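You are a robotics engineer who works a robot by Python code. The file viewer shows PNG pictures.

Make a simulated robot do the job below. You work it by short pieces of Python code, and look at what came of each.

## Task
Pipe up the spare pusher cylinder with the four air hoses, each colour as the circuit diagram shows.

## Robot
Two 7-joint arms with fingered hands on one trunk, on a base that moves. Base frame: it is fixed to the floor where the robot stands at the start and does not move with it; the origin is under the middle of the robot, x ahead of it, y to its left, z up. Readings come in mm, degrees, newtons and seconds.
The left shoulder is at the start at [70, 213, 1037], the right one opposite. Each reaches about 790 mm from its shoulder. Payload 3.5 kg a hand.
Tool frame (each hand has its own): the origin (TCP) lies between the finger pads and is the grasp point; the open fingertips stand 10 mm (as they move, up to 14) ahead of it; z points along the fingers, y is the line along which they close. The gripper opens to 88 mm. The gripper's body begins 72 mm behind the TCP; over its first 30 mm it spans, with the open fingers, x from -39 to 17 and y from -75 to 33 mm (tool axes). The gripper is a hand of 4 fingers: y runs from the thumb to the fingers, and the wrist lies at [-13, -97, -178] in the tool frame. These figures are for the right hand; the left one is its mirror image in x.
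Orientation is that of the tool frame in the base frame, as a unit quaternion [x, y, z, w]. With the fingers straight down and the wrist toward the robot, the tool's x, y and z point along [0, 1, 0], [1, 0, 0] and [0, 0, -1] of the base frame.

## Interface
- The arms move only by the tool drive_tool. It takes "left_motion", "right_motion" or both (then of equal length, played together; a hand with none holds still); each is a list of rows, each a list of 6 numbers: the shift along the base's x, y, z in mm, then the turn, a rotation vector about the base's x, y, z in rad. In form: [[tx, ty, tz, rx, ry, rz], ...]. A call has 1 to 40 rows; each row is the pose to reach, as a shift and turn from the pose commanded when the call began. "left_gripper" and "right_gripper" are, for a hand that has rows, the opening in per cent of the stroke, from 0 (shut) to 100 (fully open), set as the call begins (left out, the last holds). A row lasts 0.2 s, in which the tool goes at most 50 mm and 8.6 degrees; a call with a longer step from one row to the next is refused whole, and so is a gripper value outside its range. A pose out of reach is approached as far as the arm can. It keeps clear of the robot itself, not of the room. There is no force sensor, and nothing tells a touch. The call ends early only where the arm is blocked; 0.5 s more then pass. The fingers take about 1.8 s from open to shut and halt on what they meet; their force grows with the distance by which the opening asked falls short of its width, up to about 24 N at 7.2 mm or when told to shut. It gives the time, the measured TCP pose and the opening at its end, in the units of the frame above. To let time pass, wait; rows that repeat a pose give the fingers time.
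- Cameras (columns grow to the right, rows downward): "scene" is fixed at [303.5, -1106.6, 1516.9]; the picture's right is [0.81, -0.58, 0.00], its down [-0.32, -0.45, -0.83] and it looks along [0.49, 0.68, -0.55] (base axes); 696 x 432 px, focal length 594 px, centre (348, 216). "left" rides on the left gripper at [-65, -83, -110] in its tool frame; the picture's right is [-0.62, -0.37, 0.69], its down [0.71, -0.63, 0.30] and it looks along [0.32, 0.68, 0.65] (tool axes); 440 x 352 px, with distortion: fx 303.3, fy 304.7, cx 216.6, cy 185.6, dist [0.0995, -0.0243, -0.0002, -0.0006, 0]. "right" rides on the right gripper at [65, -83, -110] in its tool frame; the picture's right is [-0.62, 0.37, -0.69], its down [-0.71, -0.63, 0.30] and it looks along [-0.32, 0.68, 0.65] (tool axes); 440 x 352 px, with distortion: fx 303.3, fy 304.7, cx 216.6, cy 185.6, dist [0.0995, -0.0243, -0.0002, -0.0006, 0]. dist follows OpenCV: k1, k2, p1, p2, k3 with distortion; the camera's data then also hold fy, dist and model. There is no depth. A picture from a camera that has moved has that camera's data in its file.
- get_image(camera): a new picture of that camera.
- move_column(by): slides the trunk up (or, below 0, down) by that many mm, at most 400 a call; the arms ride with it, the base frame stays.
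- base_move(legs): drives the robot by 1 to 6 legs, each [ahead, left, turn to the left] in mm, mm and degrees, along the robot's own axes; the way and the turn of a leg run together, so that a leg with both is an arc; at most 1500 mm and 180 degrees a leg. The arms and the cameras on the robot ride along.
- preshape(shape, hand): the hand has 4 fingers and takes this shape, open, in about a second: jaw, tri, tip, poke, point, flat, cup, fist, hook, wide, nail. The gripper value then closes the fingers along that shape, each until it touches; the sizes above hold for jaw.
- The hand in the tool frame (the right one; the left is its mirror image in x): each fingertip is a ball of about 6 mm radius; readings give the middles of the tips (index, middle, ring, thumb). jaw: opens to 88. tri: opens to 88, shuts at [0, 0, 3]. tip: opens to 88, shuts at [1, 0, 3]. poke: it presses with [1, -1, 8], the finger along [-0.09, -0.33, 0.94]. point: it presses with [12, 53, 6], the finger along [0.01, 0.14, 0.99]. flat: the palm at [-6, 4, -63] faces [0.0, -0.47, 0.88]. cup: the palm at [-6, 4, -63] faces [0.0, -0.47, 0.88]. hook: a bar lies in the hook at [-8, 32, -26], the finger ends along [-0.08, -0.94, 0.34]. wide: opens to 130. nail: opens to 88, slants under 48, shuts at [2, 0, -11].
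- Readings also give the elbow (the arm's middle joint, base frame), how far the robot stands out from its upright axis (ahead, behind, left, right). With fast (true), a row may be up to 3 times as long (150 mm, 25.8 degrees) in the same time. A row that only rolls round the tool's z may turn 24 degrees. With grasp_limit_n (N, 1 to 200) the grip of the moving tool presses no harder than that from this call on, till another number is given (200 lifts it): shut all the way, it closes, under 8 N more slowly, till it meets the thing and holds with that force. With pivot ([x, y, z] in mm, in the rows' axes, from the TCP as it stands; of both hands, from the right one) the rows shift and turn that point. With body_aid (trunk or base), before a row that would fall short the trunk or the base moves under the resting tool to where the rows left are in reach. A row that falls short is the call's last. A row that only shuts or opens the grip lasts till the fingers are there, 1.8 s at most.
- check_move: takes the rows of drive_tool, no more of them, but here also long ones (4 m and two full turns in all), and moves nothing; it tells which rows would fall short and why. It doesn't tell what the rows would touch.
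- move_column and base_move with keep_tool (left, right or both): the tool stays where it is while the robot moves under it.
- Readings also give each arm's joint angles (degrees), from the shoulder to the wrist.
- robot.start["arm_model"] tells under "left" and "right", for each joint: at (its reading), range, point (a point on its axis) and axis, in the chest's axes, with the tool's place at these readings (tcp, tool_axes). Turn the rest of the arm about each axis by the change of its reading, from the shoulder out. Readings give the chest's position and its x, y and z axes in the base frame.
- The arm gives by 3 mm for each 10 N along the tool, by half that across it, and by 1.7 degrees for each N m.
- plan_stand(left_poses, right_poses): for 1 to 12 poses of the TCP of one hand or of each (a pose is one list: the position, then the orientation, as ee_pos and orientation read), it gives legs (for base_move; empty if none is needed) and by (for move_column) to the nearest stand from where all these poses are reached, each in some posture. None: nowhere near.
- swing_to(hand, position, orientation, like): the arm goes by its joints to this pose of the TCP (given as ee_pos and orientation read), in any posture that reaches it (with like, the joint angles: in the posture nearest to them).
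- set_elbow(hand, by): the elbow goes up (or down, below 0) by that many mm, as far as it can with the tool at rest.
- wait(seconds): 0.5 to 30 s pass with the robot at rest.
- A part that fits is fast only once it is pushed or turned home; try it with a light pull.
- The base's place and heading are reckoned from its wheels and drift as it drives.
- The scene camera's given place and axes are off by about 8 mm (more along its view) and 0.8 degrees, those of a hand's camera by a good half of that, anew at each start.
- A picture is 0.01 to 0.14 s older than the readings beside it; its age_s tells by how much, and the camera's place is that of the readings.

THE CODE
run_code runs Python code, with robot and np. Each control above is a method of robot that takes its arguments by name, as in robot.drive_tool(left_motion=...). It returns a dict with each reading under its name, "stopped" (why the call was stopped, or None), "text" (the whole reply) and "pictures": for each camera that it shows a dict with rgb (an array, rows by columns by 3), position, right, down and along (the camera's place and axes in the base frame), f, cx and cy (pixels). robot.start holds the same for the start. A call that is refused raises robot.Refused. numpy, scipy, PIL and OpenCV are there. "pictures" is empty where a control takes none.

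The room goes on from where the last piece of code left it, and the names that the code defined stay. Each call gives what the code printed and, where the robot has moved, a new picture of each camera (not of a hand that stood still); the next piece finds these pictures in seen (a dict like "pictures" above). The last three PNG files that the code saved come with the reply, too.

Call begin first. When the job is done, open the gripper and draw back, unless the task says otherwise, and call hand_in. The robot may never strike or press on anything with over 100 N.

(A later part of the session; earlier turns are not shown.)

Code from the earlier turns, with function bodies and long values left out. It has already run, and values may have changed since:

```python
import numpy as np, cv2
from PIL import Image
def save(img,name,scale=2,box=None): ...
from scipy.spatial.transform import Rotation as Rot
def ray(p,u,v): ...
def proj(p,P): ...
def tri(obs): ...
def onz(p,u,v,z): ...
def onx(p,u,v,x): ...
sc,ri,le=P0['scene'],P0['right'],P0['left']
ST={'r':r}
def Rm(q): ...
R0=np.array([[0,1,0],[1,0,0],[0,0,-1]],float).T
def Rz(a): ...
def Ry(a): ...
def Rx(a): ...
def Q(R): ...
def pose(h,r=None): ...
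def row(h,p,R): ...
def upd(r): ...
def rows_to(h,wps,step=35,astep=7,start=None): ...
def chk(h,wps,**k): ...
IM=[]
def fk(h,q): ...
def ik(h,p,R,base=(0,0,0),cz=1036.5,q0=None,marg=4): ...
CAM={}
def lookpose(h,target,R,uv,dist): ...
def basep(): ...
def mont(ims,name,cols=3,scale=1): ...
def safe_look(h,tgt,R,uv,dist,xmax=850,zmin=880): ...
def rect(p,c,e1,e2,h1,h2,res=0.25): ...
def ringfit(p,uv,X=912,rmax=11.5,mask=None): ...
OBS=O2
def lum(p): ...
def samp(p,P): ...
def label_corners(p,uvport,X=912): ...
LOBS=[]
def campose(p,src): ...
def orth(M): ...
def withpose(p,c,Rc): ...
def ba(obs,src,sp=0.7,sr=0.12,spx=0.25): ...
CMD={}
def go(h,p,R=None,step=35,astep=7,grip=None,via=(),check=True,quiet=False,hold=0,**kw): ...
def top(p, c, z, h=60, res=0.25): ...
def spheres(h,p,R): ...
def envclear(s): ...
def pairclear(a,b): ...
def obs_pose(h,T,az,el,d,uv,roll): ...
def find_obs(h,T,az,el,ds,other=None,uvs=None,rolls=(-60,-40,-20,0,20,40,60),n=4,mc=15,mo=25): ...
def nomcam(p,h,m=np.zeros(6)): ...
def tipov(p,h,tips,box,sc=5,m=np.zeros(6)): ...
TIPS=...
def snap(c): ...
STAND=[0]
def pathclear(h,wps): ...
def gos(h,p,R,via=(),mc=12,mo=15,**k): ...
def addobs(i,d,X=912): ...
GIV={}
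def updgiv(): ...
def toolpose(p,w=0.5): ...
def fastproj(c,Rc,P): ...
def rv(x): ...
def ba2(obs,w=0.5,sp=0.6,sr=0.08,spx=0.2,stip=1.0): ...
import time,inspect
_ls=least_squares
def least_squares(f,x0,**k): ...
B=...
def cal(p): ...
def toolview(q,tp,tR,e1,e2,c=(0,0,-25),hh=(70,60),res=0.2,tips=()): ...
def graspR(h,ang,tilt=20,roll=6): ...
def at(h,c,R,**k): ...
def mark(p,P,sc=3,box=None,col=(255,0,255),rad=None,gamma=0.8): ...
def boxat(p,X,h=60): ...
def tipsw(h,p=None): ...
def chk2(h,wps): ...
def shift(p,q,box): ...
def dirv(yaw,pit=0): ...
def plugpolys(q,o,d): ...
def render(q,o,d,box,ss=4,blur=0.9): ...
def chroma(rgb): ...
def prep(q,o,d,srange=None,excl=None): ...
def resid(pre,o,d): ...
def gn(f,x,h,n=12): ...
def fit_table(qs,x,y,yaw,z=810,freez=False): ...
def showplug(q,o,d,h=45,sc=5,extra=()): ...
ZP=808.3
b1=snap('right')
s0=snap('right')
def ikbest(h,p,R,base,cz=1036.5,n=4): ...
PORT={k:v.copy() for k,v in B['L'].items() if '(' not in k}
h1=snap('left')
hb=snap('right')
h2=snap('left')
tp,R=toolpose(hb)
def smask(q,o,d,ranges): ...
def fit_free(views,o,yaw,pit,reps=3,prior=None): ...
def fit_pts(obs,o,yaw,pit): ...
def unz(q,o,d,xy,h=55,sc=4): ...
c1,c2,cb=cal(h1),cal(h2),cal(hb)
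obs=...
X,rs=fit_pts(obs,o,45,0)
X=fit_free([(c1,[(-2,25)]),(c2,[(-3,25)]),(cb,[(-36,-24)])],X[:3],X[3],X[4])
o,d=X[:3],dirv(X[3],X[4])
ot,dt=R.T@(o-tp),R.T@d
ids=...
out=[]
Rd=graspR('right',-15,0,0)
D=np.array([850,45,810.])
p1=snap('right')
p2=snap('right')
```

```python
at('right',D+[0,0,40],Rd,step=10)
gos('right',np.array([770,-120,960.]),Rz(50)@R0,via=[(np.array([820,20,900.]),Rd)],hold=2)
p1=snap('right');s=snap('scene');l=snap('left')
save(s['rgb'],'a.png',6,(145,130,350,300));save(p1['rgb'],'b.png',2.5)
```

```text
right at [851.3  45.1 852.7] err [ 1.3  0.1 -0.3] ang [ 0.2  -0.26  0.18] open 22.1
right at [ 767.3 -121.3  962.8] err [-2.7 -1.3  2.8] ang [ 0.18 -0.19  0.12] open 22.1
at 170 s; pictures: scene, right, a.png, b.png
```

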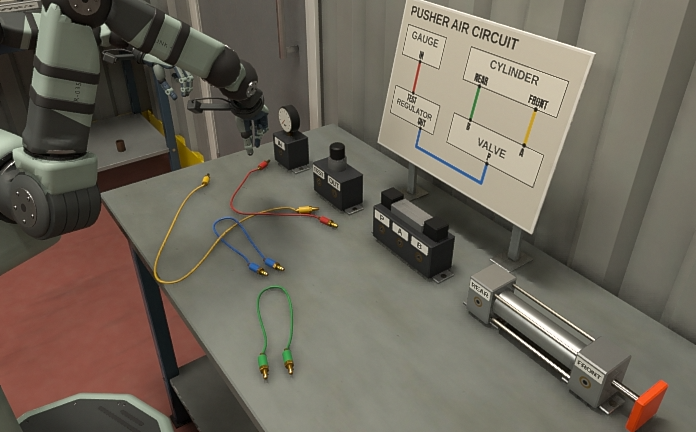

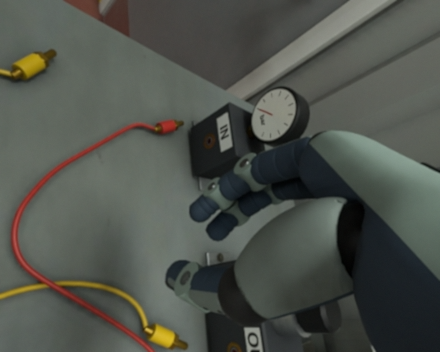

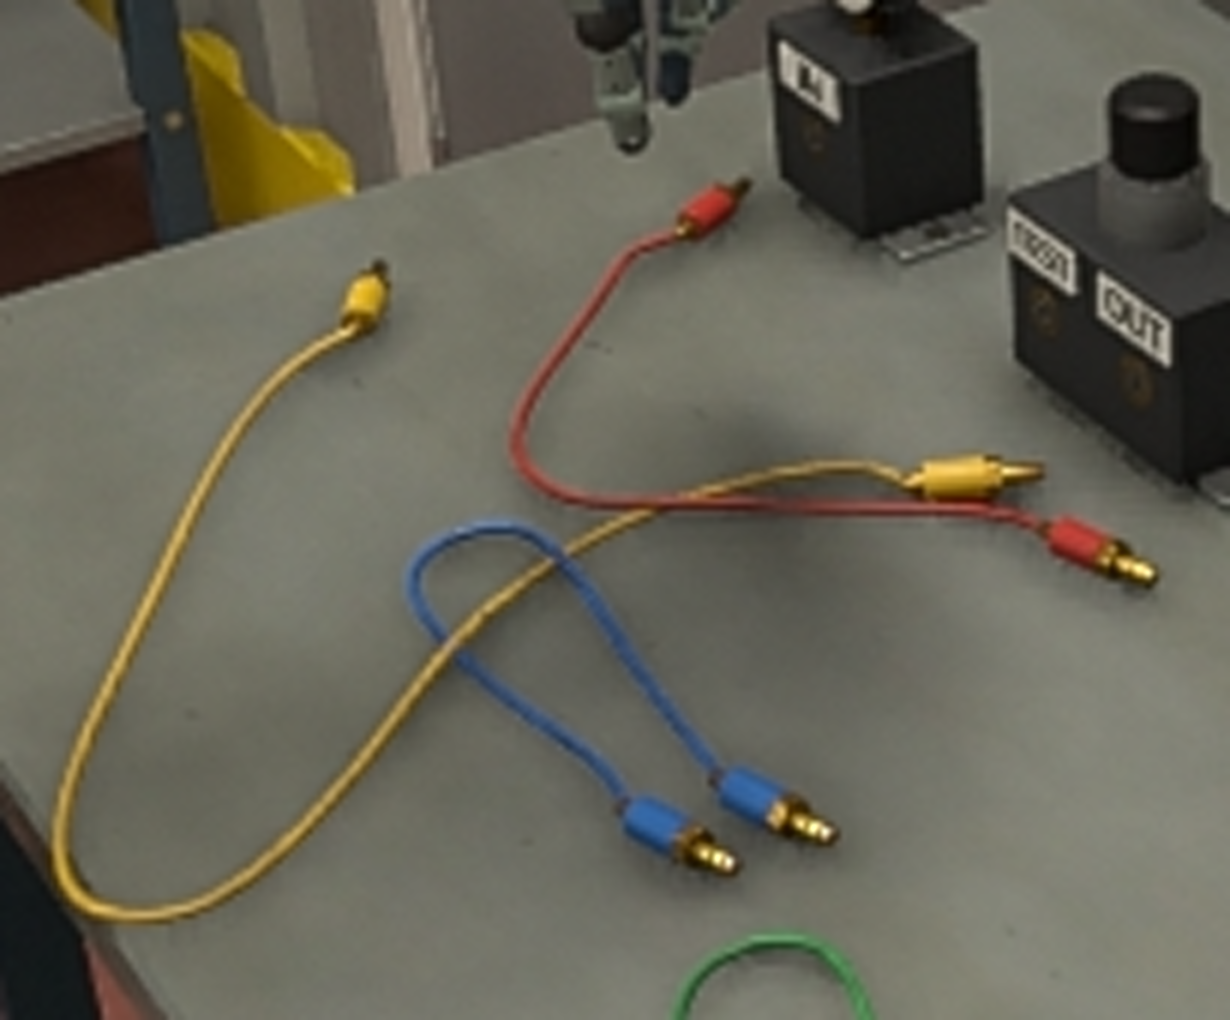

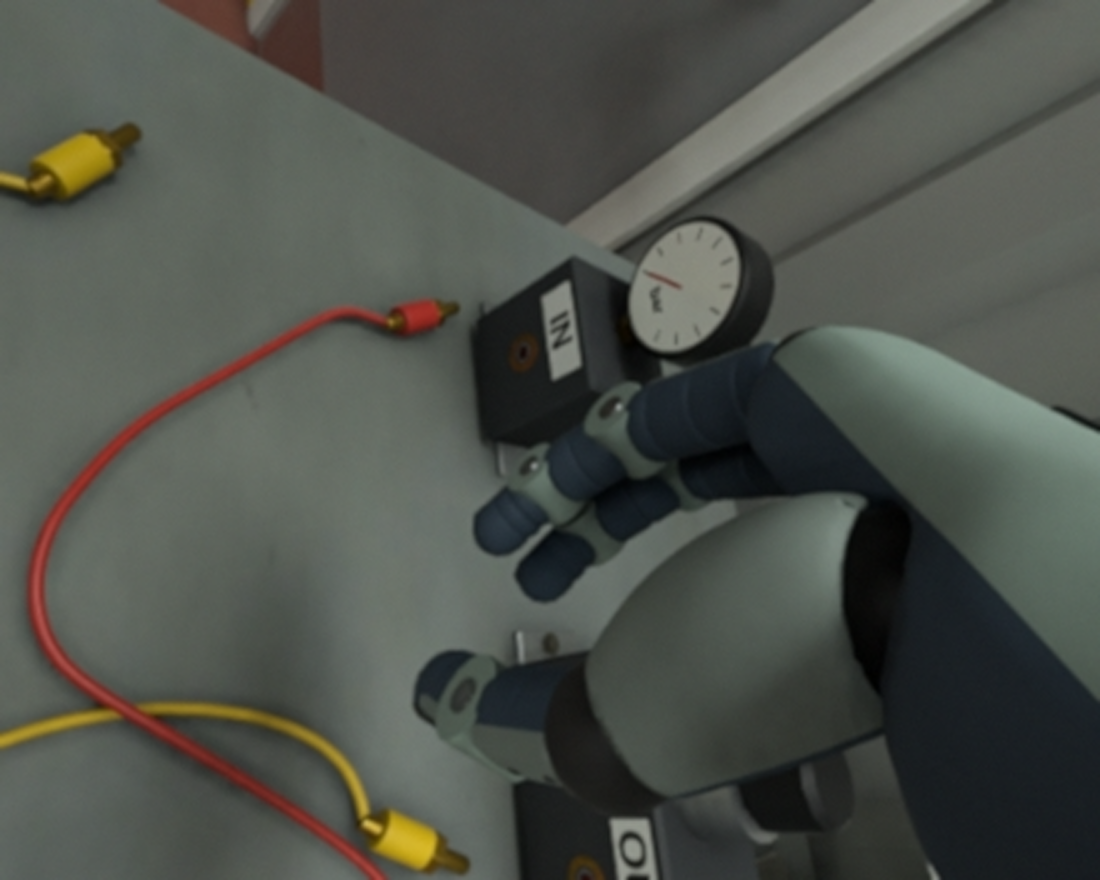

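```python
print('sign',onz(sc,195,162,0),'door foot',onz(ri if False else cal(IM[10]),170,42,0))
q=cal(p1);c0=onz(q,175,124,ZP);X2=fit_table([q],c0[0],c0[1],15,ZP);print(X2)
def graspB(h,ang,tilt=0,roll=0):
    if h=='right': return Rz(ang-90)@R0@Rx(-roll)@Ry(tilt)
    return Rz(ang+90)@R0@Rx(-roll)@Ry(-tilt)
for base in ((240,60,45),(240,110,40),(240,100,45)):
    for P,R in (([860,45,812],graspB('right',15)),([896,29,843],graspB('right',0)),([896,-141,843],graspB('right',0))):
        q_,e,pts=ikbest('right',P,R,base);print(base,P,round(e,1),q_.round(),pts[3].round())
```

```text
sign [1274.29 1639.24    0.  ] door foot [1186.05 1159.1    -0.  ]
[886.44  58.52  28.34 808.3 ]
(240, 60, 45) [860, 45, 812] 0.0 [130.  10.  -8.  97.  45. -35.  80.] [ 647.   85. 1203.]
(240, 60, 45) [896, 29, 843] 0.0 [125.  14. -11.  78.  56. -51.  74.] [ 666.   80. 1180.]
(240, 60, 45) [896, -141, 843] 0.0 [128.  14. -49.  94.   9. -41.  86.] [ 668.   58. 1195.]
(240, 110, 40) [860, 45, 812] 0.0 [131.   9. -10.  98.  42. -33.  79.] [ 643.  105. 1206.]
(240, 110, 40) [896, 29, 843] 0.0 [126.  12. -11.  79.  53. -49.  73.] [ 663.   97. 1183.]
(240, 110, 40) [896, -141, 843] 0.0 [127.  14. -48.  91.   9. -40.  83.] [ 669.   71. 1190.]
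(240, 100, 45) [860, 45, 812] 0.0 [133.  11. -15. 102.  39. -31.  81.] [ 646.  114. 1213.]
(240, 100, 45) [896, 29, 843] 0.0 [129.  17. -15.  84.  52. -47.  75.] [ 669.   98. 1193.]
(240, 100, 45) [896, -141, 843] 0.0 [129.  18. -52.  93.   9. -38.  82.] [ 677.   76. 1194.]
at 170 s; pictures: none, as the robot has not moved
```

```python
def base_to(x,y,hd,order='move_first'):
    b=basep();dw=np.array([x-b[0],y-b[1]]);legs=[]
    if order=='move_first':
        l=Rz(-b[2])[:2,:2]@dw;legs=[[float(l[0]),float(l[1]),0.],[0.,0.,float(hd-b[2])]]
    else:
        l=Rz(-hd)[:2,:2]@dw;legs=[[0.,0.,float(hd-b[2])],[float(l[0]),float(l[1]),0.]]
    legs=[g for g in legs if abs(g[0])+abs(g[1])>1 or abs(g[2])>0.3]
    c0,A0=np.array(ST['r']['chest position']),np.array(ST['r']['chest axes']).T
    r=upd(robot.base_move(legs=legs))
    c1,A1=np.array(r['chest position']),np.array(r['chest axes']).T
    dR=Rz(r['robot x, y, heading'][2]-b[2])
    for h in list(CMD):
        p,R=CMD[h];pn=c1+dR@(p-c0);Rn=dR@R;pm,Rm_=pose(h)
        print(h,'cmd-vs-read',pm-pn,Rot.from_matrix(Rm_@Rn.T).as_rotvec(degrees=True))
        CMD[h]=((pn+pm)/2,orth(Rn+Rm_))
    STAND[0]+=1;print('base',r['robot x, y, heading'],r['stands out']);return r
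go('left',[700,200,1000],Rz(10)@R0)
go('right',[760,-150,1000],Rz(10)@R0)
r=base_to(238,100,43)
```

```text
left at [ 700.2  198.2 1001. ] err [ 0.2 -1.8  1. ] ang [-0.48 -0.04 -0.02] open 16.6
NOT MOVED: right hand would fall short: row 6 (row 6: the arm would meet the robot's body; short by 4.0 mm and 3.0 degrees; another posture of the arm reaches the last pose; with body_aid the robot looks for a place from which the rows are in reach)
right fingertips at the last pose, as now bent (base frame): [[774.0, -140.0, 998.0], [778.0, -155.0, 997.0], [758.0, -172.0, 1048.0], [743.0, -153.0, 999.0]]
Traceback (most recent call last):
  File "code50", line 19, in <module>
    go('right',[760,-150,1000],Rz(10)@R0)
    ~~^^^^^^^^^^^^^^^^^^^^^^^^^^^^^^^^^^^
  File "code13", line 12, in go
    print('NOT MOVED:',c[:600]);raise RuntimeError('reach')
                                ^^^^^^^^^^^^^^^^^^^^^^^^^^^
RuntimeError: reach
at 172 s; pictures: scene, left
```

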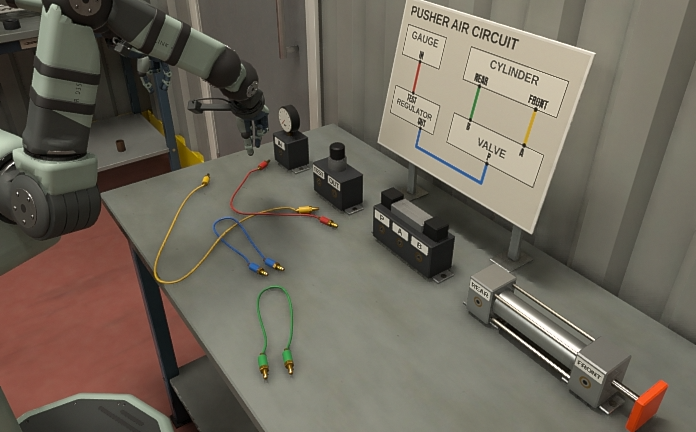

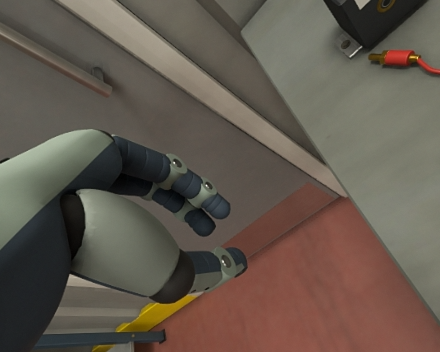

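```python
go('right',[730,-340,970],Rz(5)@R0)
r=base_to(238,100,43)
print(r['right_joint angles'],r['right_ee_pos'])
```

```text
right at [ 728.3 -341.8  971.1] err [-1.7 -1.8  1.1] ang [ 0.07  0.25 -0.06] open 22.1
right cmd-vs-read [-1.5  -1.93  0.1 ] [0.06 0.1  0.02]
left cmd-vs-read [ 0.15 -3.51  1.6 ] [-0.1   0.06  0.11]
base [233.0, 101.5, 42.9] [580.0, 265.0, 322.0, 482.0]
[156.6, -7.1, -74.2, 129.4, -52.7, -10.7, -20.2] [792.5, 20.1, 969.6]
at 177 s; pictures: scene, right, left
```

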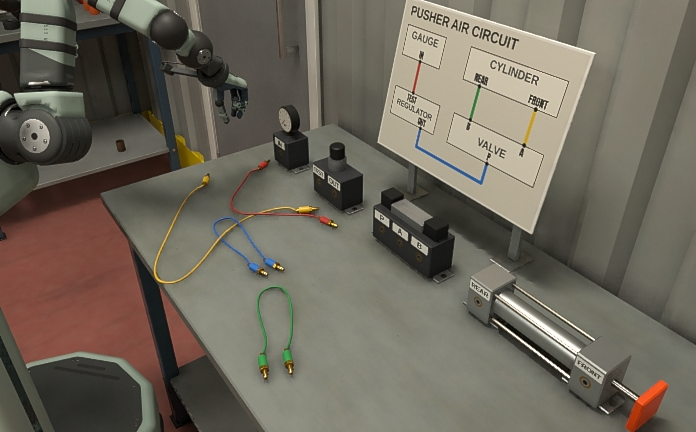

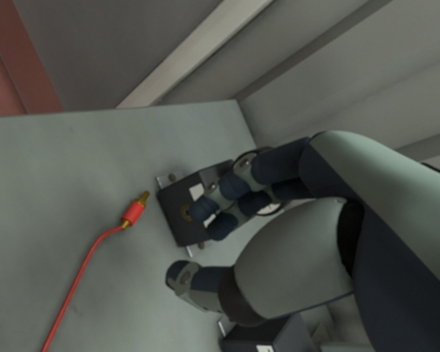

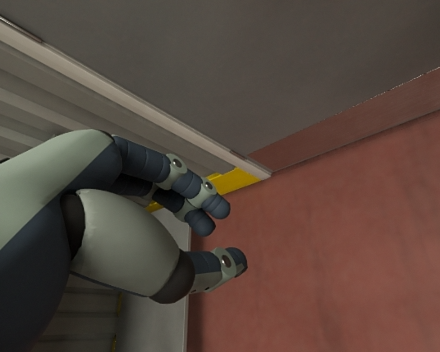

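```python
MAP={k:v.copy() for k,v in PORT.items()}
MAP['REAR']=np.array([911.,-629,840.5]);MAP['FRONT']=np.array([911.,-842,840.5])
CORN={(sy,sz):np.array([0,sy*22.2,26.05+sz*9.28]) for sy in(1,-1) for sz in(1,-1)}
def findport(q,P,search=14):
    uv=proj(q,P)[0];H,W=q['rgb'].shape[:2]
    if not(8<uv[0]<W-8 and 8<uv[1]<H-8) or (P-q['position'])@q['along']<0: return None
    im,A,Bb=rect(q,P,[0,-1,0],[0,0,-1],search+12,search+12,0.5);f=im.astype(np.float32);g=(f[...,0]-f[...,2])
    a=np.arange(-12,12.01,0.5);rr=np.hypot(*np.meshgrid(a,a));t=((rr<9.8)&(rr>6.2)).astype(np.float32);t=cv2.GaussianBlur(t,(0,0),2)
    m=cv2.matchTemplate(g,t,cv2.TM_CCOEFF_NORMED);_,sc_,_,(j,i)=cv2.minMaxLoc(m)
    if sc_<0.75: return None
    c=P+np.array([0,-(j*0.5-search),-(i*0.5-search)])
    u,x,e=ringfit(q,proj(q,c)[0],P[0])
    if e>7 or np.abs(x).max()>1.5: return None
    return u,label_corners(q,u,P[0]),sc_,e
def cal0(p):
    tp,R=toolpose(p);c,Rc=B['M'][p['cam']];return withpose(p,tp+R@c,R@Rc)
def localize(ims,names,guess=None,search=14,verbose=True):
    guess=guess or MAP;obs=[]
    for p in ims:
        q=cal0(p)
        for n in names:
            f=findport(q,guess[n],search)
            if f is None: continue
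            obs.append((p['id'],n,np.zeros(3),f[0]));obs+=[(p['id'],n,CORN[k],u) for k,u in f[1].items()]
            if verbose: print(p['id'],n,f[0],len(f[1]),round(f[2],2),round(f[3],1))
    ids=sorted({o[0] for o in obs});ns=sorted({o[1] for o in obs});c0=np.mean([MAP[n] for n in ns],0)
    def un(x): return x[:3],x[3],x[4:4+3*len(ns)].reshape(-1,3),x[4+3*len(ns):].reshape(-1,6)
    def f(x):
        t,a,e,d=un(x);Ra=Rz(a);out=[t/[15,15,2],[a/1.0],(e/np.array([[0.4]*3 if n not in('REAR','FRONT') else [2,5,1] for n in ns])).ravel(),d[:,:3].ravel()/0.5,d[:,3:].ravel()/0.08]
        for k,i in enumerate(ids):
            tp,R=toolpose(IM[i]);tp=tp+d[k,:3];R=rv(d[k,3:])@R;c,Rc=B['M'][IM[i]['cam']]
            oo=[o for o in obs if o[0]==i];P=np.array([c0+t+Ra@(MAP[o[1]]+e[ns.index(o[1])]+o[2]-c0) for o in oo])
            out.append(((fastproj(tp+R@c,R@Rc,P)-np.array([o[3] for o in oo]))/0.25).ravel())
        return np.concatenate(out)
    s=_ls(f,np.zeros(4+3*len(ns)+6*len(ids)),x_scale='jac');s=_ls(f,s.x,loss='soft_l1',f_scale=2,x_scale='jac');t,a,e,d=un(s.x)
    out={n:c0+t+Rz(a)@(MAP[n]+(e[ns.index(n)] if n in ns else 0)-c0) for n in MAP}
    for k,i in enumerate(ids): B['d'][i]=d[k]
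    if verbose: print('shift',t,'yaw',round(a,2),'cost',round(s.cost,1),'n',len(obs));print(d[:,:3]);print({n:out[n] for n in ns})
    return out,a
vv=[]
for tgt,R,uv,dist in (([912,29,850],Ry(-10)@Rz(10)@R0,(150,120),230),([912,-141,850],Ry(-10)@Rz(-10)@R0,(150,110),240),([912,29,850],Ry(-25)@Rz(-35)@R0,(140,110),220),([912,29,850],Ry(-35)@Rz(-65)@R0,(120,100),200)):
    p,d=safe_look('right',tgt,R,uv,dist,xmax=860,zmin=865);print(p,d)
    try: gos('right',p,R,hold=3);vv.append(snap('right'))
    except RuntimeError: pass
PT,YAW=localize(vv,['IN','TEST','OUT'])
mont([v['rgb'] for v in vv],'a.png',2,1.3)
```

```text
[836.6  -42.97 891.07] 230
right at [835.7 -45.4 890.1] err [-0.9  -2.43 -0.97] ang [ 0.13  0.32 -0.22] open 22.1
[ 804.56 -188.8   889.14] 240
right at [ 805.6 -189.7  889.6] err [ 1.04 -0.9   0.46] ang [-0.09 -0.1   0.3 ] open 22.1
[774.62  27.38 865.24] 255
NOT MOVED: right hand would fall short: row 3, 4, 5, 6, 7, 8, 9, 10 (row 3: joint 4 at its end (1 is at the shoulder); short by 17.0 mm and 2.0 degrees; the last pose is in reach with the trunk moved by 100.0 mm; with body_aid the robot looks for a place from which the rows are in reach)
right fingertips at the last pose, as now bent (base frame): [[791.0, 23.0, 870.0], [785.0, 10.0, 866.0], [739.0, 13.0, 901.0], [763.0, 36.0, 858.0]]
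[739.4  105.18 866.29] 305
NOT MOVED: right hand would fall short: row 3, 4, 5, 6, 7, 8, 9, 10, 11, 12 (row 3: joint 4 at its end (1 is at the shoulder); short by 32.0 mm and 6.0 degrees; another posture of the arm reaches the last pose; with body_aid the robot looks for a place from which the rows are in reach)
right fingertips at the last pose, as now bent (base frame): [[752.0, 93.0, 872.0], [741.0, 85.0, 864.0], [695.0, 101.0, 893.0], [734.0, 120.0, 861.0]]
80 IN [133.79 120.65] 4 0.98 2.5
81 TEST [133.03 115.13] 4 0.98 2.7
81 OUT [190.09 166.15] 3 0.95 2.5
shift [-0.89 -1.15  0.82] yaw -0.2 cost 2.9 n 14
[[ 0.11  0.48 -0.06]
 [-0.11 -0.48  0.01]]
{'IN': array([912.42,  27.99, 840.79]), 'OUT': array([ 910.95, -201.99,  840.86]), 'TEST': array([ 911.33, -142.1 ,  840.91])}
at 181 s; pictures: scene, right, a.png
```

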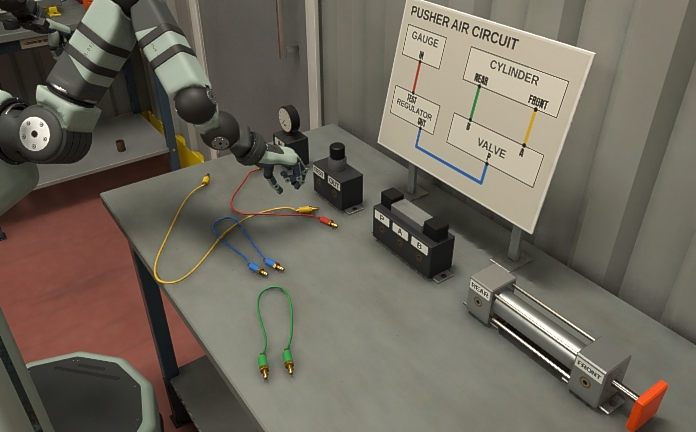

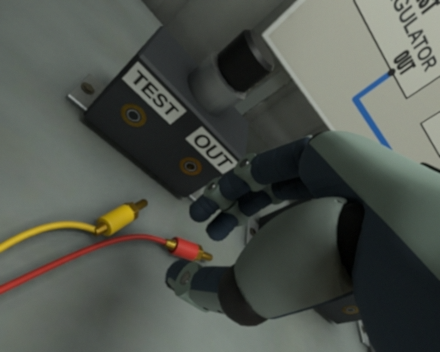

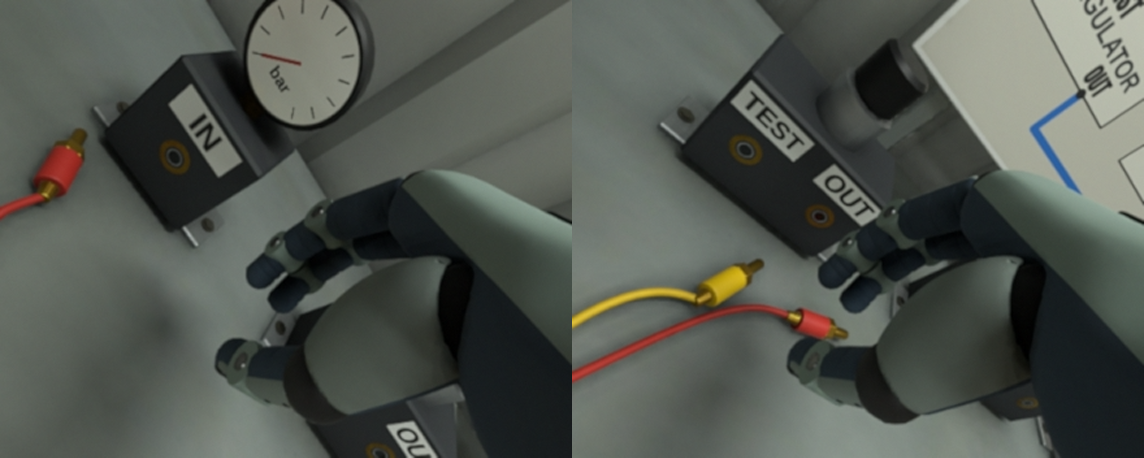

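```python
def viewok(h,p,R,P):
    c,Rc=B['M'][h];uv=fastproj(p+R@c,R@Rc,np.array([P]))[0];u=uv[0] if h=='right' else 433-uv[0];v=uv[1]
    return 25<u<415 and 25<v<330 and (u<150 or (u<300 and v<115)),uv
def near_views(h,P,angs,n=3):
    out=[];q0=ST['r'][h+'_joint angles']
    for ang in angs:
        best=[]
        for tilt in (0,12,24):
            R=graspB(h,ang,tilt)
            for dx in (-60,-90,-120):
                for dy in (-60,-30,0,30):
                    for dz in (40,70):
                        p=P+[dx,dy*(1 if h=='right' else -1),dz];ok,uv=viewok(h,p,R,P);ok2,_=viewok(h,p,R,P+[0,0,30])
                        if not(ok and ok2):continue
                        cp=p+R@B['M'][h][0];v=cp-P;fa=-v[0]/np.linalg.norm(v)
                        if envclear(spheres(h,p,R))>15: best.append((fa/np.linalg.norm(v)*200,fa,tilt,p,R))
        best.sort(key=lambda x:-x[0])
        for sc_,fa,tilt,p,R in best[:40]:
            q,e,_=ik(h,p,R,basep(),ST['r']['chest position'][2],q0,marg=9)
            if e<0.5: out.append((p,R));print(ang,tilt,p,round(fa,2),q.round());break
    return out
nv=near_views('right',PT['IN'],(55,25,5))
for p,R in nv:
    try: gos('right',p,R,via=[] ,hold=3);vv.append(snap('right'))
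    except RuntimeError: pass
PT,YAW=localize(vv,['IN','TEST','OUT'])
mont([v['rgb'] for v in vv[2:]],'a.png',2,1.3)
```

```text
55 0 [822.42 -32.01 880.79] 0.61 [131. -14. -66. 128. -25.  -0.  48.]
25 24 [822.42  -2.01 880.79] 0.54 [141. -14. -43. 134.   0.   4.  93.]
5 24 [792.42  57.99 880.79] 0.5 [147. -14. -17. 128.  24. -23. 119.]
right at [822.4 -32.9 882.6] err [-0.02 -0.89  1.81] ang [-0.15 -0.21  0.03] open 22.1
right at [821.6  -2.  882.1] err [-0.82  0.01  1.31] ang [-0.14  0.08  0.01] open 22.1
right at [792.   57.2 880. ] err [-0.42 -0.79 -0.79] ang [-0.02  0.21  0.03] open 22.1
80 IN [133.79 120.65] 4 0.98 2.5
81 TEST [133.03 115.13] 4 0.98 2.7
81 OUT [190.09 166.15] 3 0.95 2.5
82 IN [56.38 80.24] 4 0.98 3.4
83 IN [ 45.58 176.02] 2 0.98 2.7
83 TEST [234.98 117.91] 4 0.85 3.1
83 OUT [271.65 106.18] 3 0.75 3.3
84 IN [ 47.6  129.93] 4 0.99 3.1
84 TEST [184.17  54.57] 3 0.78 3.9
shift [-1.36 -0.65  0.24] yaw -0.17 cost 21.5 n 40
[[-0.53  0.76 -0.7 ]
 [-0.35  0.06 -0.53]
 [-0.23 -0.43 -0.26]
 [ 0.53  0.48  0.58]
 [ 0.66 -0.98  1.26]]
{'IN': array([911.42,  28.25, 840.28]), 'OUT': array([ 910.82, -201.43,  840.22]), 'TEST': array([ 911.01, -141.49,  840.29])}
at 187 s; pictures: scene, right, a.png
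```

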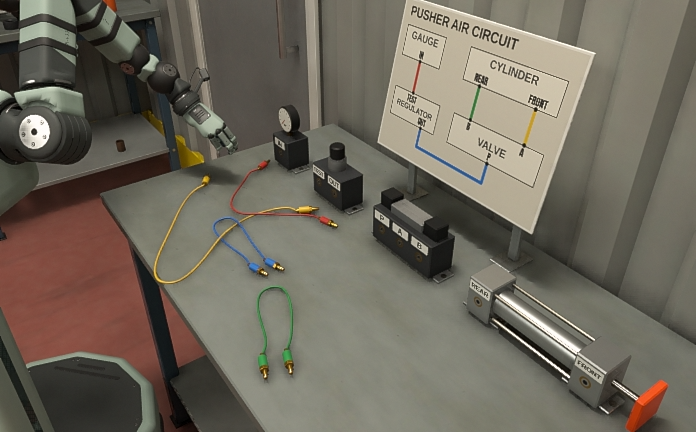

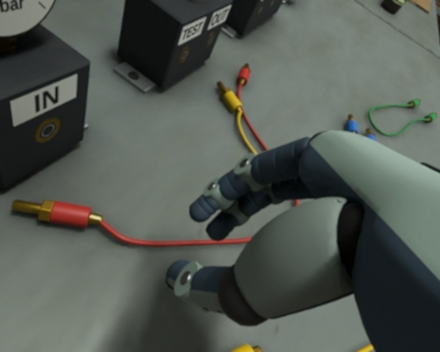

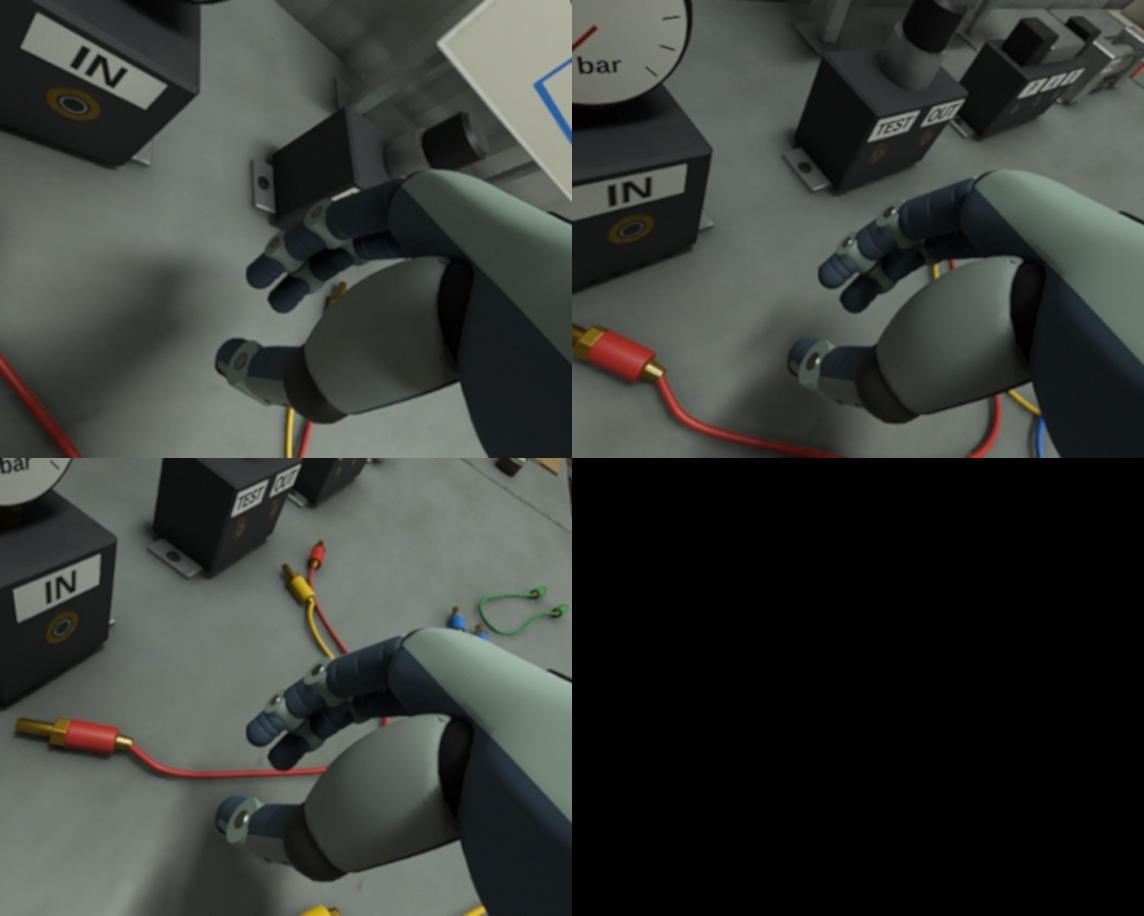

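```python
def collect(ims,names,guess,minsc=0.84):
    for p in ims:
        if any(o[0]==p['id'] for o in OBS): continue
        q=cal0(p)
        for n in names:
            f=findport(q,guess[n],8)
            if f is None or f[2]<minsc: continue
            OBS.append((p['id'],n,f[0]))
            for k,u in f[1].items(): LOBS.append((p['id'],n+str(k),u))
from scipy.sparse import lil_matrix
def ba3(obs,sp=0.5,sr=0.07,spx=0.22,stip=1.2):
    ports=sorted({n.split('(')[0] for i,n,u in obs});ids=sorted({i for i,_,_ in obs});stands=sorted({IM[i]['stand'] for i in ids})
    tp={i:toolpose(IM[i]) for i in ids};ck=list(CORN)
    def key(n): return (ports.index(n.split('(')[0]),ck.index(eval(n[n.index('('):])) if '(' in n else 4)
    oo={i:(np.array([key(n) for j,n,u in obs if j==i]),np.array([u for j,n,u in obs if j==i])) for i in ids}
    ns,ni,npt=len(stands),len(ids),len(ports);c0=np.array([912,-300,840.])
    def un(x):
        k=np.cumsum([12,4*ns,3*npt,5,6*ni]);return x[:12].reshape(2,6),x[12:k[1]].reshape(-1,4),x[k[1]:k[2]].reshape(-1,3),x[k[2]:k[3]],x[k[3]:].reshape(-1,6)
    def mounts(m): return {h:(GIV[h][0]+m[k,:3],GIV[h][1]@rv(m[k,3:])) for k,h in enumerate(('left','right'))}
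    P0_=np.array([MAP[n] for n in ports])
    def f(x):
        m,st,e,g,d=un(x);M=mounts(m);Rd=rv(d[:,3:])
        co=np.array([[g[3],sy*(22.2+g[0]),26.05+g[1]+sz*(9.28+g[2])] for sy,sz in ck]+[[0,0,0]])@Rz(g[4]).T
        out=[m[:,:3].ravel()/4.5,m[:,3:].ravel()/0.4,(st/np.array([[.01,.01,.01,.001]]+[[20,20,0.7,2]]*(ns-1))).ravel(),e.ravel()/10,g/[.5,.5,.5,.3,1]]
        for k,i in enumerate(ids):
            p,R=tp[i];p=p+d[k,:3];R=Rd[k]@R;c,Rc=M[IM[i]['cam']];s=st[stands.index(IM[i]['stand'])]
            P=(P0_+e)[oo[i][0][:,0]]+co[oo[i][0][:,1]];P=c0+s[:3]+(P-c0)@Rz(s[3]).T
            out.append(((fastproj(p+R@c,R@Rc,P)-oo[i][1])/spx).ravel())
        out+=[d[:,:3].ravel()/sp,d[:,3:].ravel()/sr]
        for h in M: out.append(((fastproj(*M[h],np.array([t for g_,t,u in TIPS if g_==h]))-np.array([u for g_,t,u in TIPS if g_==h]))/stip).ravel())
        return np.concatenate(out)
    x0=np.zeros(12+4*ns+3*npt+5+6*ni);x0[:12]=B['m'].ravel()
    s=_ls(f,x0,x_scale='jac',max_nfev=8);s=_ls(f,s.x,loss='soft_l1',f_scale=2,x_scale='jac',max_nfev=15);m,st,e,g,d=un(s.x)
    W={sd:{n:c0+st[k,:3]+Rz(st[k,3])@(P0_[j]+e[j]-c0) for j,n in enumerate(ports)} for k,sd in enumerate(stands)}
    cov=np.linalg.inv(s.jac.T@s.jac)
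    return dict(m=m,M=mounts(m),d=dict(zip(ids,d)),W=W,yaw={sd:st[k,3]+g[4] for k,sd in enumerate(stands)},g=g,cost=s.cost,n=len(s.fun)-len(x0),sd=np.sqrt(np.diag(cov))[:12],tipres=s.fun[-2*len(TIPS):])
collect(vv,['IN','TEST','OUT'],PT)
OBS=[o for o in OBS if o[1]!='REAR']
t=time.time();B3=ba3(OBS+LOBS);print(time.time()-t,B3['cost'],B3['n']);print(B3['m'],B3['sd'],B3['g'],B3['yaw']);print(B3['W'])
for i,d in B3['d'].items(): print(i,IM[i]['cam'],d)
print(B3['tipres'])
```

```text
3.8941283226013184 56.256495172458145 330
[[-3.44 -8.44 -2.27 -0.3   0.2   0.07]
 [-3.11  1.89 -0.95 -0.12  0.23 -0.12]] [0.55 0.43 0.53 0.12 0.11 0.07 0.37 0.37 0.42 0.09 0.07 0.06] [ 0.07  0.03  0.04 -0.05 -0.08] {0: np.float64(-0.07515283035371839), 1: np.float64(-0.11555297622482066)}
{0: {'A': array([ 911.48, -420.99,  840.4 ]), 'B': array([ 911.38, -475.96,  840.36]), 'IN': array([912.45,  29.37, 840.07]), 'OUT': array([ 912.06, -201.  ,  840.04]), 'P': array([ 911.77, -365.85,  840.3 ]), 'TEST': array([ 912.36, -140.9 ,  839.94])}, 1: {'A': array([ 910.46, -421.69,  840.38]), 'B': array([ 910.32, -476.67,  840.34]), 'IN': array([911.76,  28.66, 840.05]), 'OUT': array([ 911.2 , -201.7 ,  840.02]), 'P': array([ 910.8 , -366.56,  840.28]), 'TEST': array([ 911.54, -141.61,  839.92])}}
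0 right [ 0.1  -0.42 -1.04 -0.04  0.01  0.02]
1 right [-0.04  0.12 -0.32  0.02  0.01  0.  ]
2 right [ 0.1   0.17 -0.    0.   -0.   -0.  ]
3 right [ 0.05  0.2   0.58  0.03 -0.01 -0.  ]
4 right [ 0.3  -0.16  0.34  0.01 -0.01 -0.02]
5 right [-0.26  0.01  0.18  0.01 -0.01  0.  ]
6 right [ 0.06 -0.24  0.16 -0.02 -0.    0.  ]
7 right [ 0.19  0.22 -0.35 -0.01  0.01 -0.04]
11 left [-0.23  0.11 -0.07  0.02  0.01 -0.01]
13 right [ 0.04 -0.36  0.26  0.01 -0.01 -0.02]
14 left [ 0.11 -0.15 -0.21  0.01 -0.01  0.  ]
15 left [ 0.03  0.77 -0.06  0.    0.    0.06]
16 left [ 0.07  0.43  0.21 -0.   -0.01  0.01]
17 left [-0.12 -0.17  0.12 -0.01  0.01 -0.  ]
18 left [ 0.11 -0.12  0.27 -0.02 -0.01  0.  ]
19 left [-0.27 -0.35 -0.01  0.   -0.   -0.02]
20 left [-0.27  0.05 -0.3   0.    0.01 -0.01]
80 right [-0.52  0.84 -0.57 -0.01  0.02  0.03]
81 right [-0.34 -0.28 -0.49 -0.04  0.02  0.02]
82 right [-0.25 -0.33 -0.17 -0.03  0.01  0.  ]
83 right [ 0.59  0.57  0.39  0.02 -0.02 -0.  ]
84 right [ 0.61 -0.67  1.12 -0.02 -0.02 -0.01]
[ 0.45  0.82  0.05 -1.45  0.67 -0.12  1.5  -0.44 -0.62 -0.08 -3.09  0.72  0.04  0.32 -0.3  -0.79  0.34  0.67 -0.   -0.32  0.22 -0.14  2.6   2.38]
at 187 s; pictures: none, as the robot has not moved
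```

```python
B['m']=B3['m'];B['M']=B3['M'];B['d'].update(B3['d']);MAP.update({k:v.copy() for k,v in B3['W'][0].items()});PT.update(B3['W'][1])
for h in('left','right'): CAM[h]=B['M'][h]
q=cal(vv[-1]);c0=onz(q,44,210,ZP);X2=fit_table([q],c0[0],c0[1],28,ZP);print(X2,fit_table([q,cal(vv[0])],*X2[:3],ZP,freez=True))
Image.fromarray(showplug(q,np.r_[X2[:2],ZP],dirv(X2[2]),55,5)).save('a.png')
so=np.r_[spheres('right',PT['IN']+[-30,0,3],graspB('right',0)),spheres('right',np.r_[X2[:2],812]-dirv(X2[2])*15,graspB('right',X2[2]))]
for az,el in((125,8),(135,10),(145,8),(140,25)):
    print(az,el);o=find_obs('left',PT['IN']+[-10,0,0],az,el,(230,260,290,320,350,400),so,n=1,rolls=(-60,-30,0,30,60))
```

```text
[885.65  59.26  29.39 808.3 ] [886.14  58.82  28.99 807.39]
125 8
(400, (240, 80), 60, 121, 53, array([811.91, 272.28, 913.98])) [ 112.  -16.   35.   64.  -33.   -6. -111.]
135 10
(320, (350, 90), 0, 50, 45, array([831.96, 224.11, 856.06])) [ 86. -16.  68.  47.  -7. -17. -73.]
145 8
(290, (350, 90), 0, 29, 34, array([823.05, 192.24, 845.33])) [ 86. -15.  66.  61.  -9.   7. -71.]
140 25
(320, (350, 90), -60, 24, 77, array([763.16, 183.96, 841.93])) [100. -14.  59.  68.   5. -10.  -0.]
at 187 s; pictures: a.png
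```

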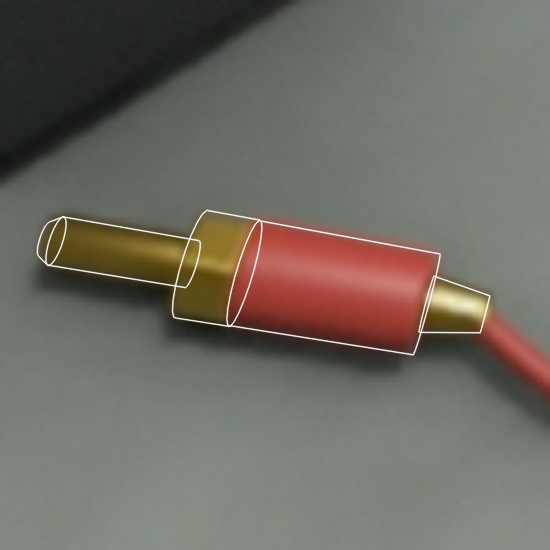

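```python
ob=obs_pose('left',PT['IN']+[-10,0,0],135,10,325,(350,90),0)
d=dirv(X2[2]);G=np.array([X2[0],X2[1],809.5])-d*17.5;Rg=graspB('right',X2[2],0,5)
at('right',G+[0,0,30],Rg,via=[(np.array([840,50,880.]),graspB('right',15,10))],grip=27,grasp_limit_n=5,hold=1)
gos('left',*ob,via=[(np.array([740,330,930.]),ob[1])],hold=2)
b=snap('right');Xc=fit_table([cal0(b)],*X2[:3],ZP);print(Xc)
def touchdown(h,G,R,box,dzs=(3,2,1,0,-1,-2,-3),quiet=True):
    prev=None;ref=None
    at(h,G+[0,0,dzs[0]+2],R,hold=1,step=8,quiet=True)
    for dz in dzs:
        at(h,G+[0,0,dz],R,hold=2,step=4,quiet=True,check=False);s=snap(h)
        if prev is not None:
            sh=shift(prev,s,box);print(dz,sh,round(np.linalg.norm(sh),2),ST['r'][h+'_ee_pos'])
            m=np.linalg.norm(sh)
            if ref is not None and m<0.55*ref: return dz,s
            ref=m if ref is None else max(ref,m)*0.5+ref*0.5
        prev=s
    return None,s
mont([showplug(cal0(b),np.r_[Xc[:2],ZP],dirv(Xc[2]),55,5),cv2.resize(snap('left')['rgb'],None,fx=1.5,fy=1.5)],'a.png',2)
```

```text
right at [869.   51.1 842.3] err [-1.28  0.2  -0.19] ang [0.18 0.29 0.07] open 23.0
left at [829.2 229.7 855.1] err [ 0.72  2.1  -1.83] ang [-0.    0.27  0.23] open 16.6
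[885.39  59.93  29.19 808.3 ]
at 194 s; pictures: scene, right, left, a.png
```

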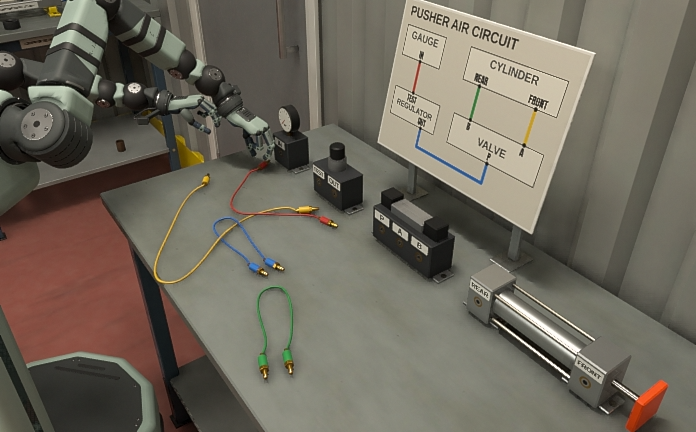

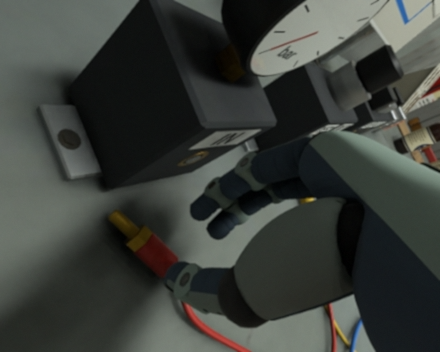

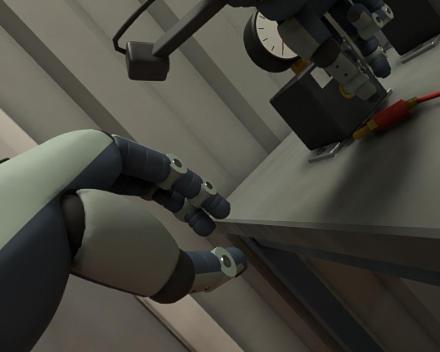

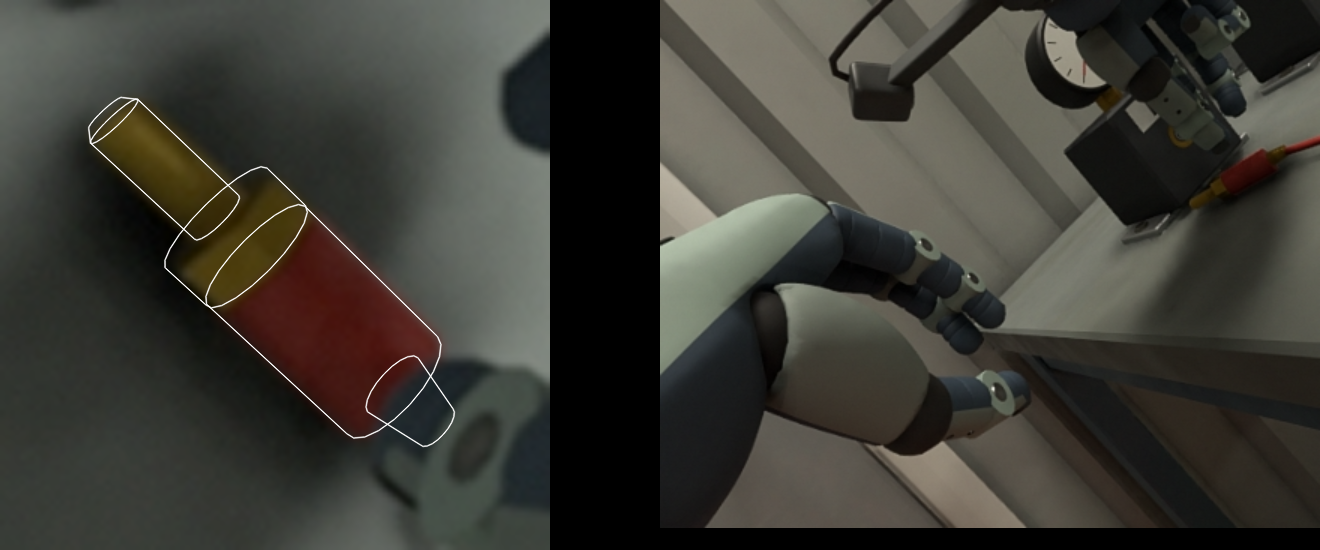

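```python
G=np.array([(X2[0]+Xc[0])/2+0.4,(X2[1]+Xc[1])/2,809.5])-d*17.5
dz,s=touchdown('right',G,Rg,np.array([138,178,185,232]))
print(dz,ST['r']['right_fingertips']);l=snap('left')
Xd=fit_free([(cal0(s),[(-14,25)])],np.r_[Xc[:2],ZP],Xc[2],0,prior=lambda v:np.array([(v[2]-ZP)*1,v[4]*0.3]));tp,R=toolpose(s);print(Xd,R.T@(Xd[:3]-tp))
mont([showplug(cal0(s),Xd[:3],dirv(Xd[3],Xd[4]),55,5),mark(cal0(l),tipsw('right',s),6,boxat(cal0(l),G,45),rad=6)],'a.png',2)
```

```text
2 [1.13 1.93] 2.24 [870.2, 50.6, 815.3]
1 [ 1.01 -0.77] 1.27 [871.5, 50.5, 816.0]
0 [ 1.18 -0.91] 1.49 [870.7, 49.5, 813.8]
-1 [ 1.24 -0.71] 1.43 [870.7, 49.5, 812.2]
-2 [ 2.63 -1.59] 3.08 [870.6, 50.6, 811.8]
-3 [-0.66  0.3 ] 0.72 [870.6, 50.4, 812.2]
-3 [[7.7, 17.8, 2.6], [-7.8, 17.8, 4.3], [-21.1, -7.0, -47.3], [-0.7, -18.0, 4.1]]
[884.93  57.28 808.27  25.79  -4.62] [16.86  1.25  4.39]
at 200 s; pictures: scene, right, a.png
```

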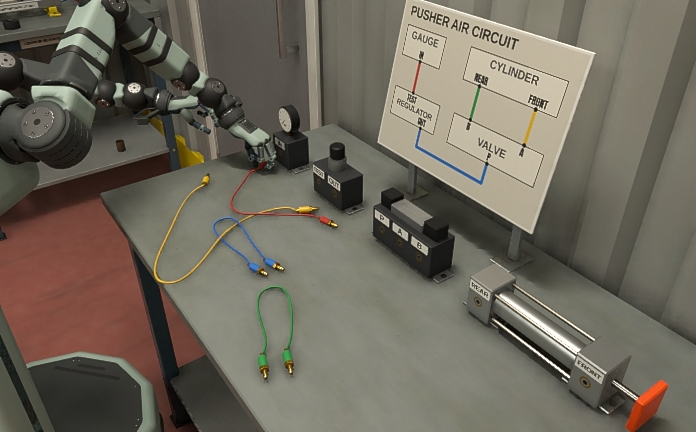

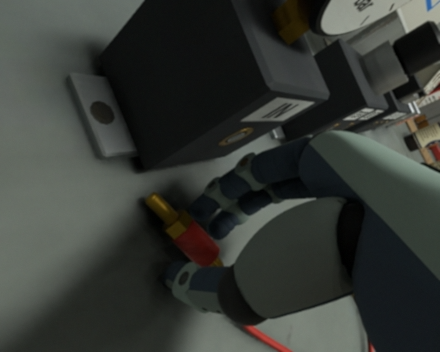

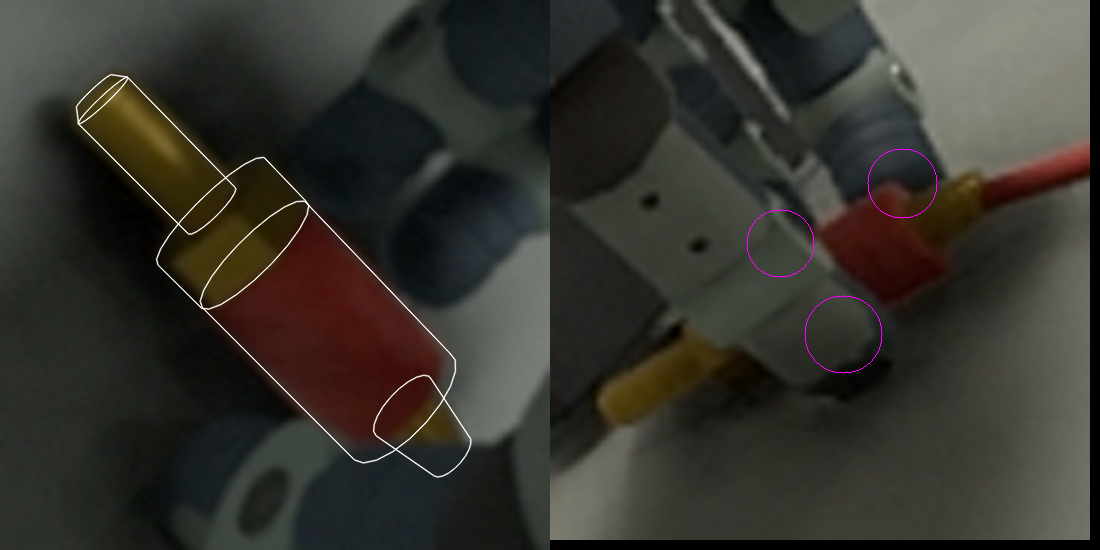

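```python
Gc=G+[0,0,-2.4]
at('right',Gc,Rg,grip=0,grasp_limit_n=5,hold=3,check=False);g0=snap('right')
at('right',Gc+[-2,-1,16],Rg,step=8,check=False)
Ri=graspB('right',0,0,5);ot=np.array([17,0,4.3])
def plug_to(h,o,R,**k): return go(h,np.array(o)-R@ot,R,**k)
tgt=PT['IN']+[-24,0,0]
plug_to('right',tgt,Ri,via=[(tgt+[-6,12,0]-graspB('right',12,0,5)@ot,graspB('right',12,0,5))],step=15,astep=6,hold=2)
b=snap('right');l=snap('left');print(ST['r']['right_fingertips'],shift(g0,b,np.array([140,185,200,250])))
f=findport(cal0(l),PT['IN'],8);print(f, proj(cal0(l),PT['IN']))
tp,R=toolpose(b);o=tp+R@ot
X=fit_free([(cal0(b),[(-14,25)]),(cal0(l),[(0,25),(-36,-26)])],o,0,0);print(X,R.T@(X[:3]-tp))
mont([showplug(cal0(b),X[:3],dirv(X[3],X[4]),55,5),showplug(cal0(l),X[:3],dirv(X[3],X[4]),39,7,[PT['IN']])],'a.png',2)
```

```text
right at [870.5  50.5 811.3] err [-0.04 -0.73  1.21] ang [ 0.22  0.18 -0.07] open 10.6
right at [868.2  49.6 825.7] err [-0.34 -0.63 -0.39] ang [-0.2  -0.04  0.07] open 9.5
right at [870.5  27.6 843.9] err [-0.26 -1.43 -0.43] ang [-0.16  0.11 -0.  ] open 9.1
[[7.6, 11.8, 3.0], [-8.7, 9.9, 3.8], [-20.6, -4.0, -53.2], [-0.2, -11.5, 2.9]] [ 7.93 -1.16]
(array([347.9 ,  87.17]), {(1, 1): array([310.11,  72.  ]), (1, -1): array([322.43,  87.64])}, 0.9547621011734009, np.float64(6.5448019469010505)) [[347.26  87.66]]
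[881.24  22.29 832.91 -17.23 -18.92] [11.1   5.38 11.56]
at 205 s; pictures: scene, right, a.png
```

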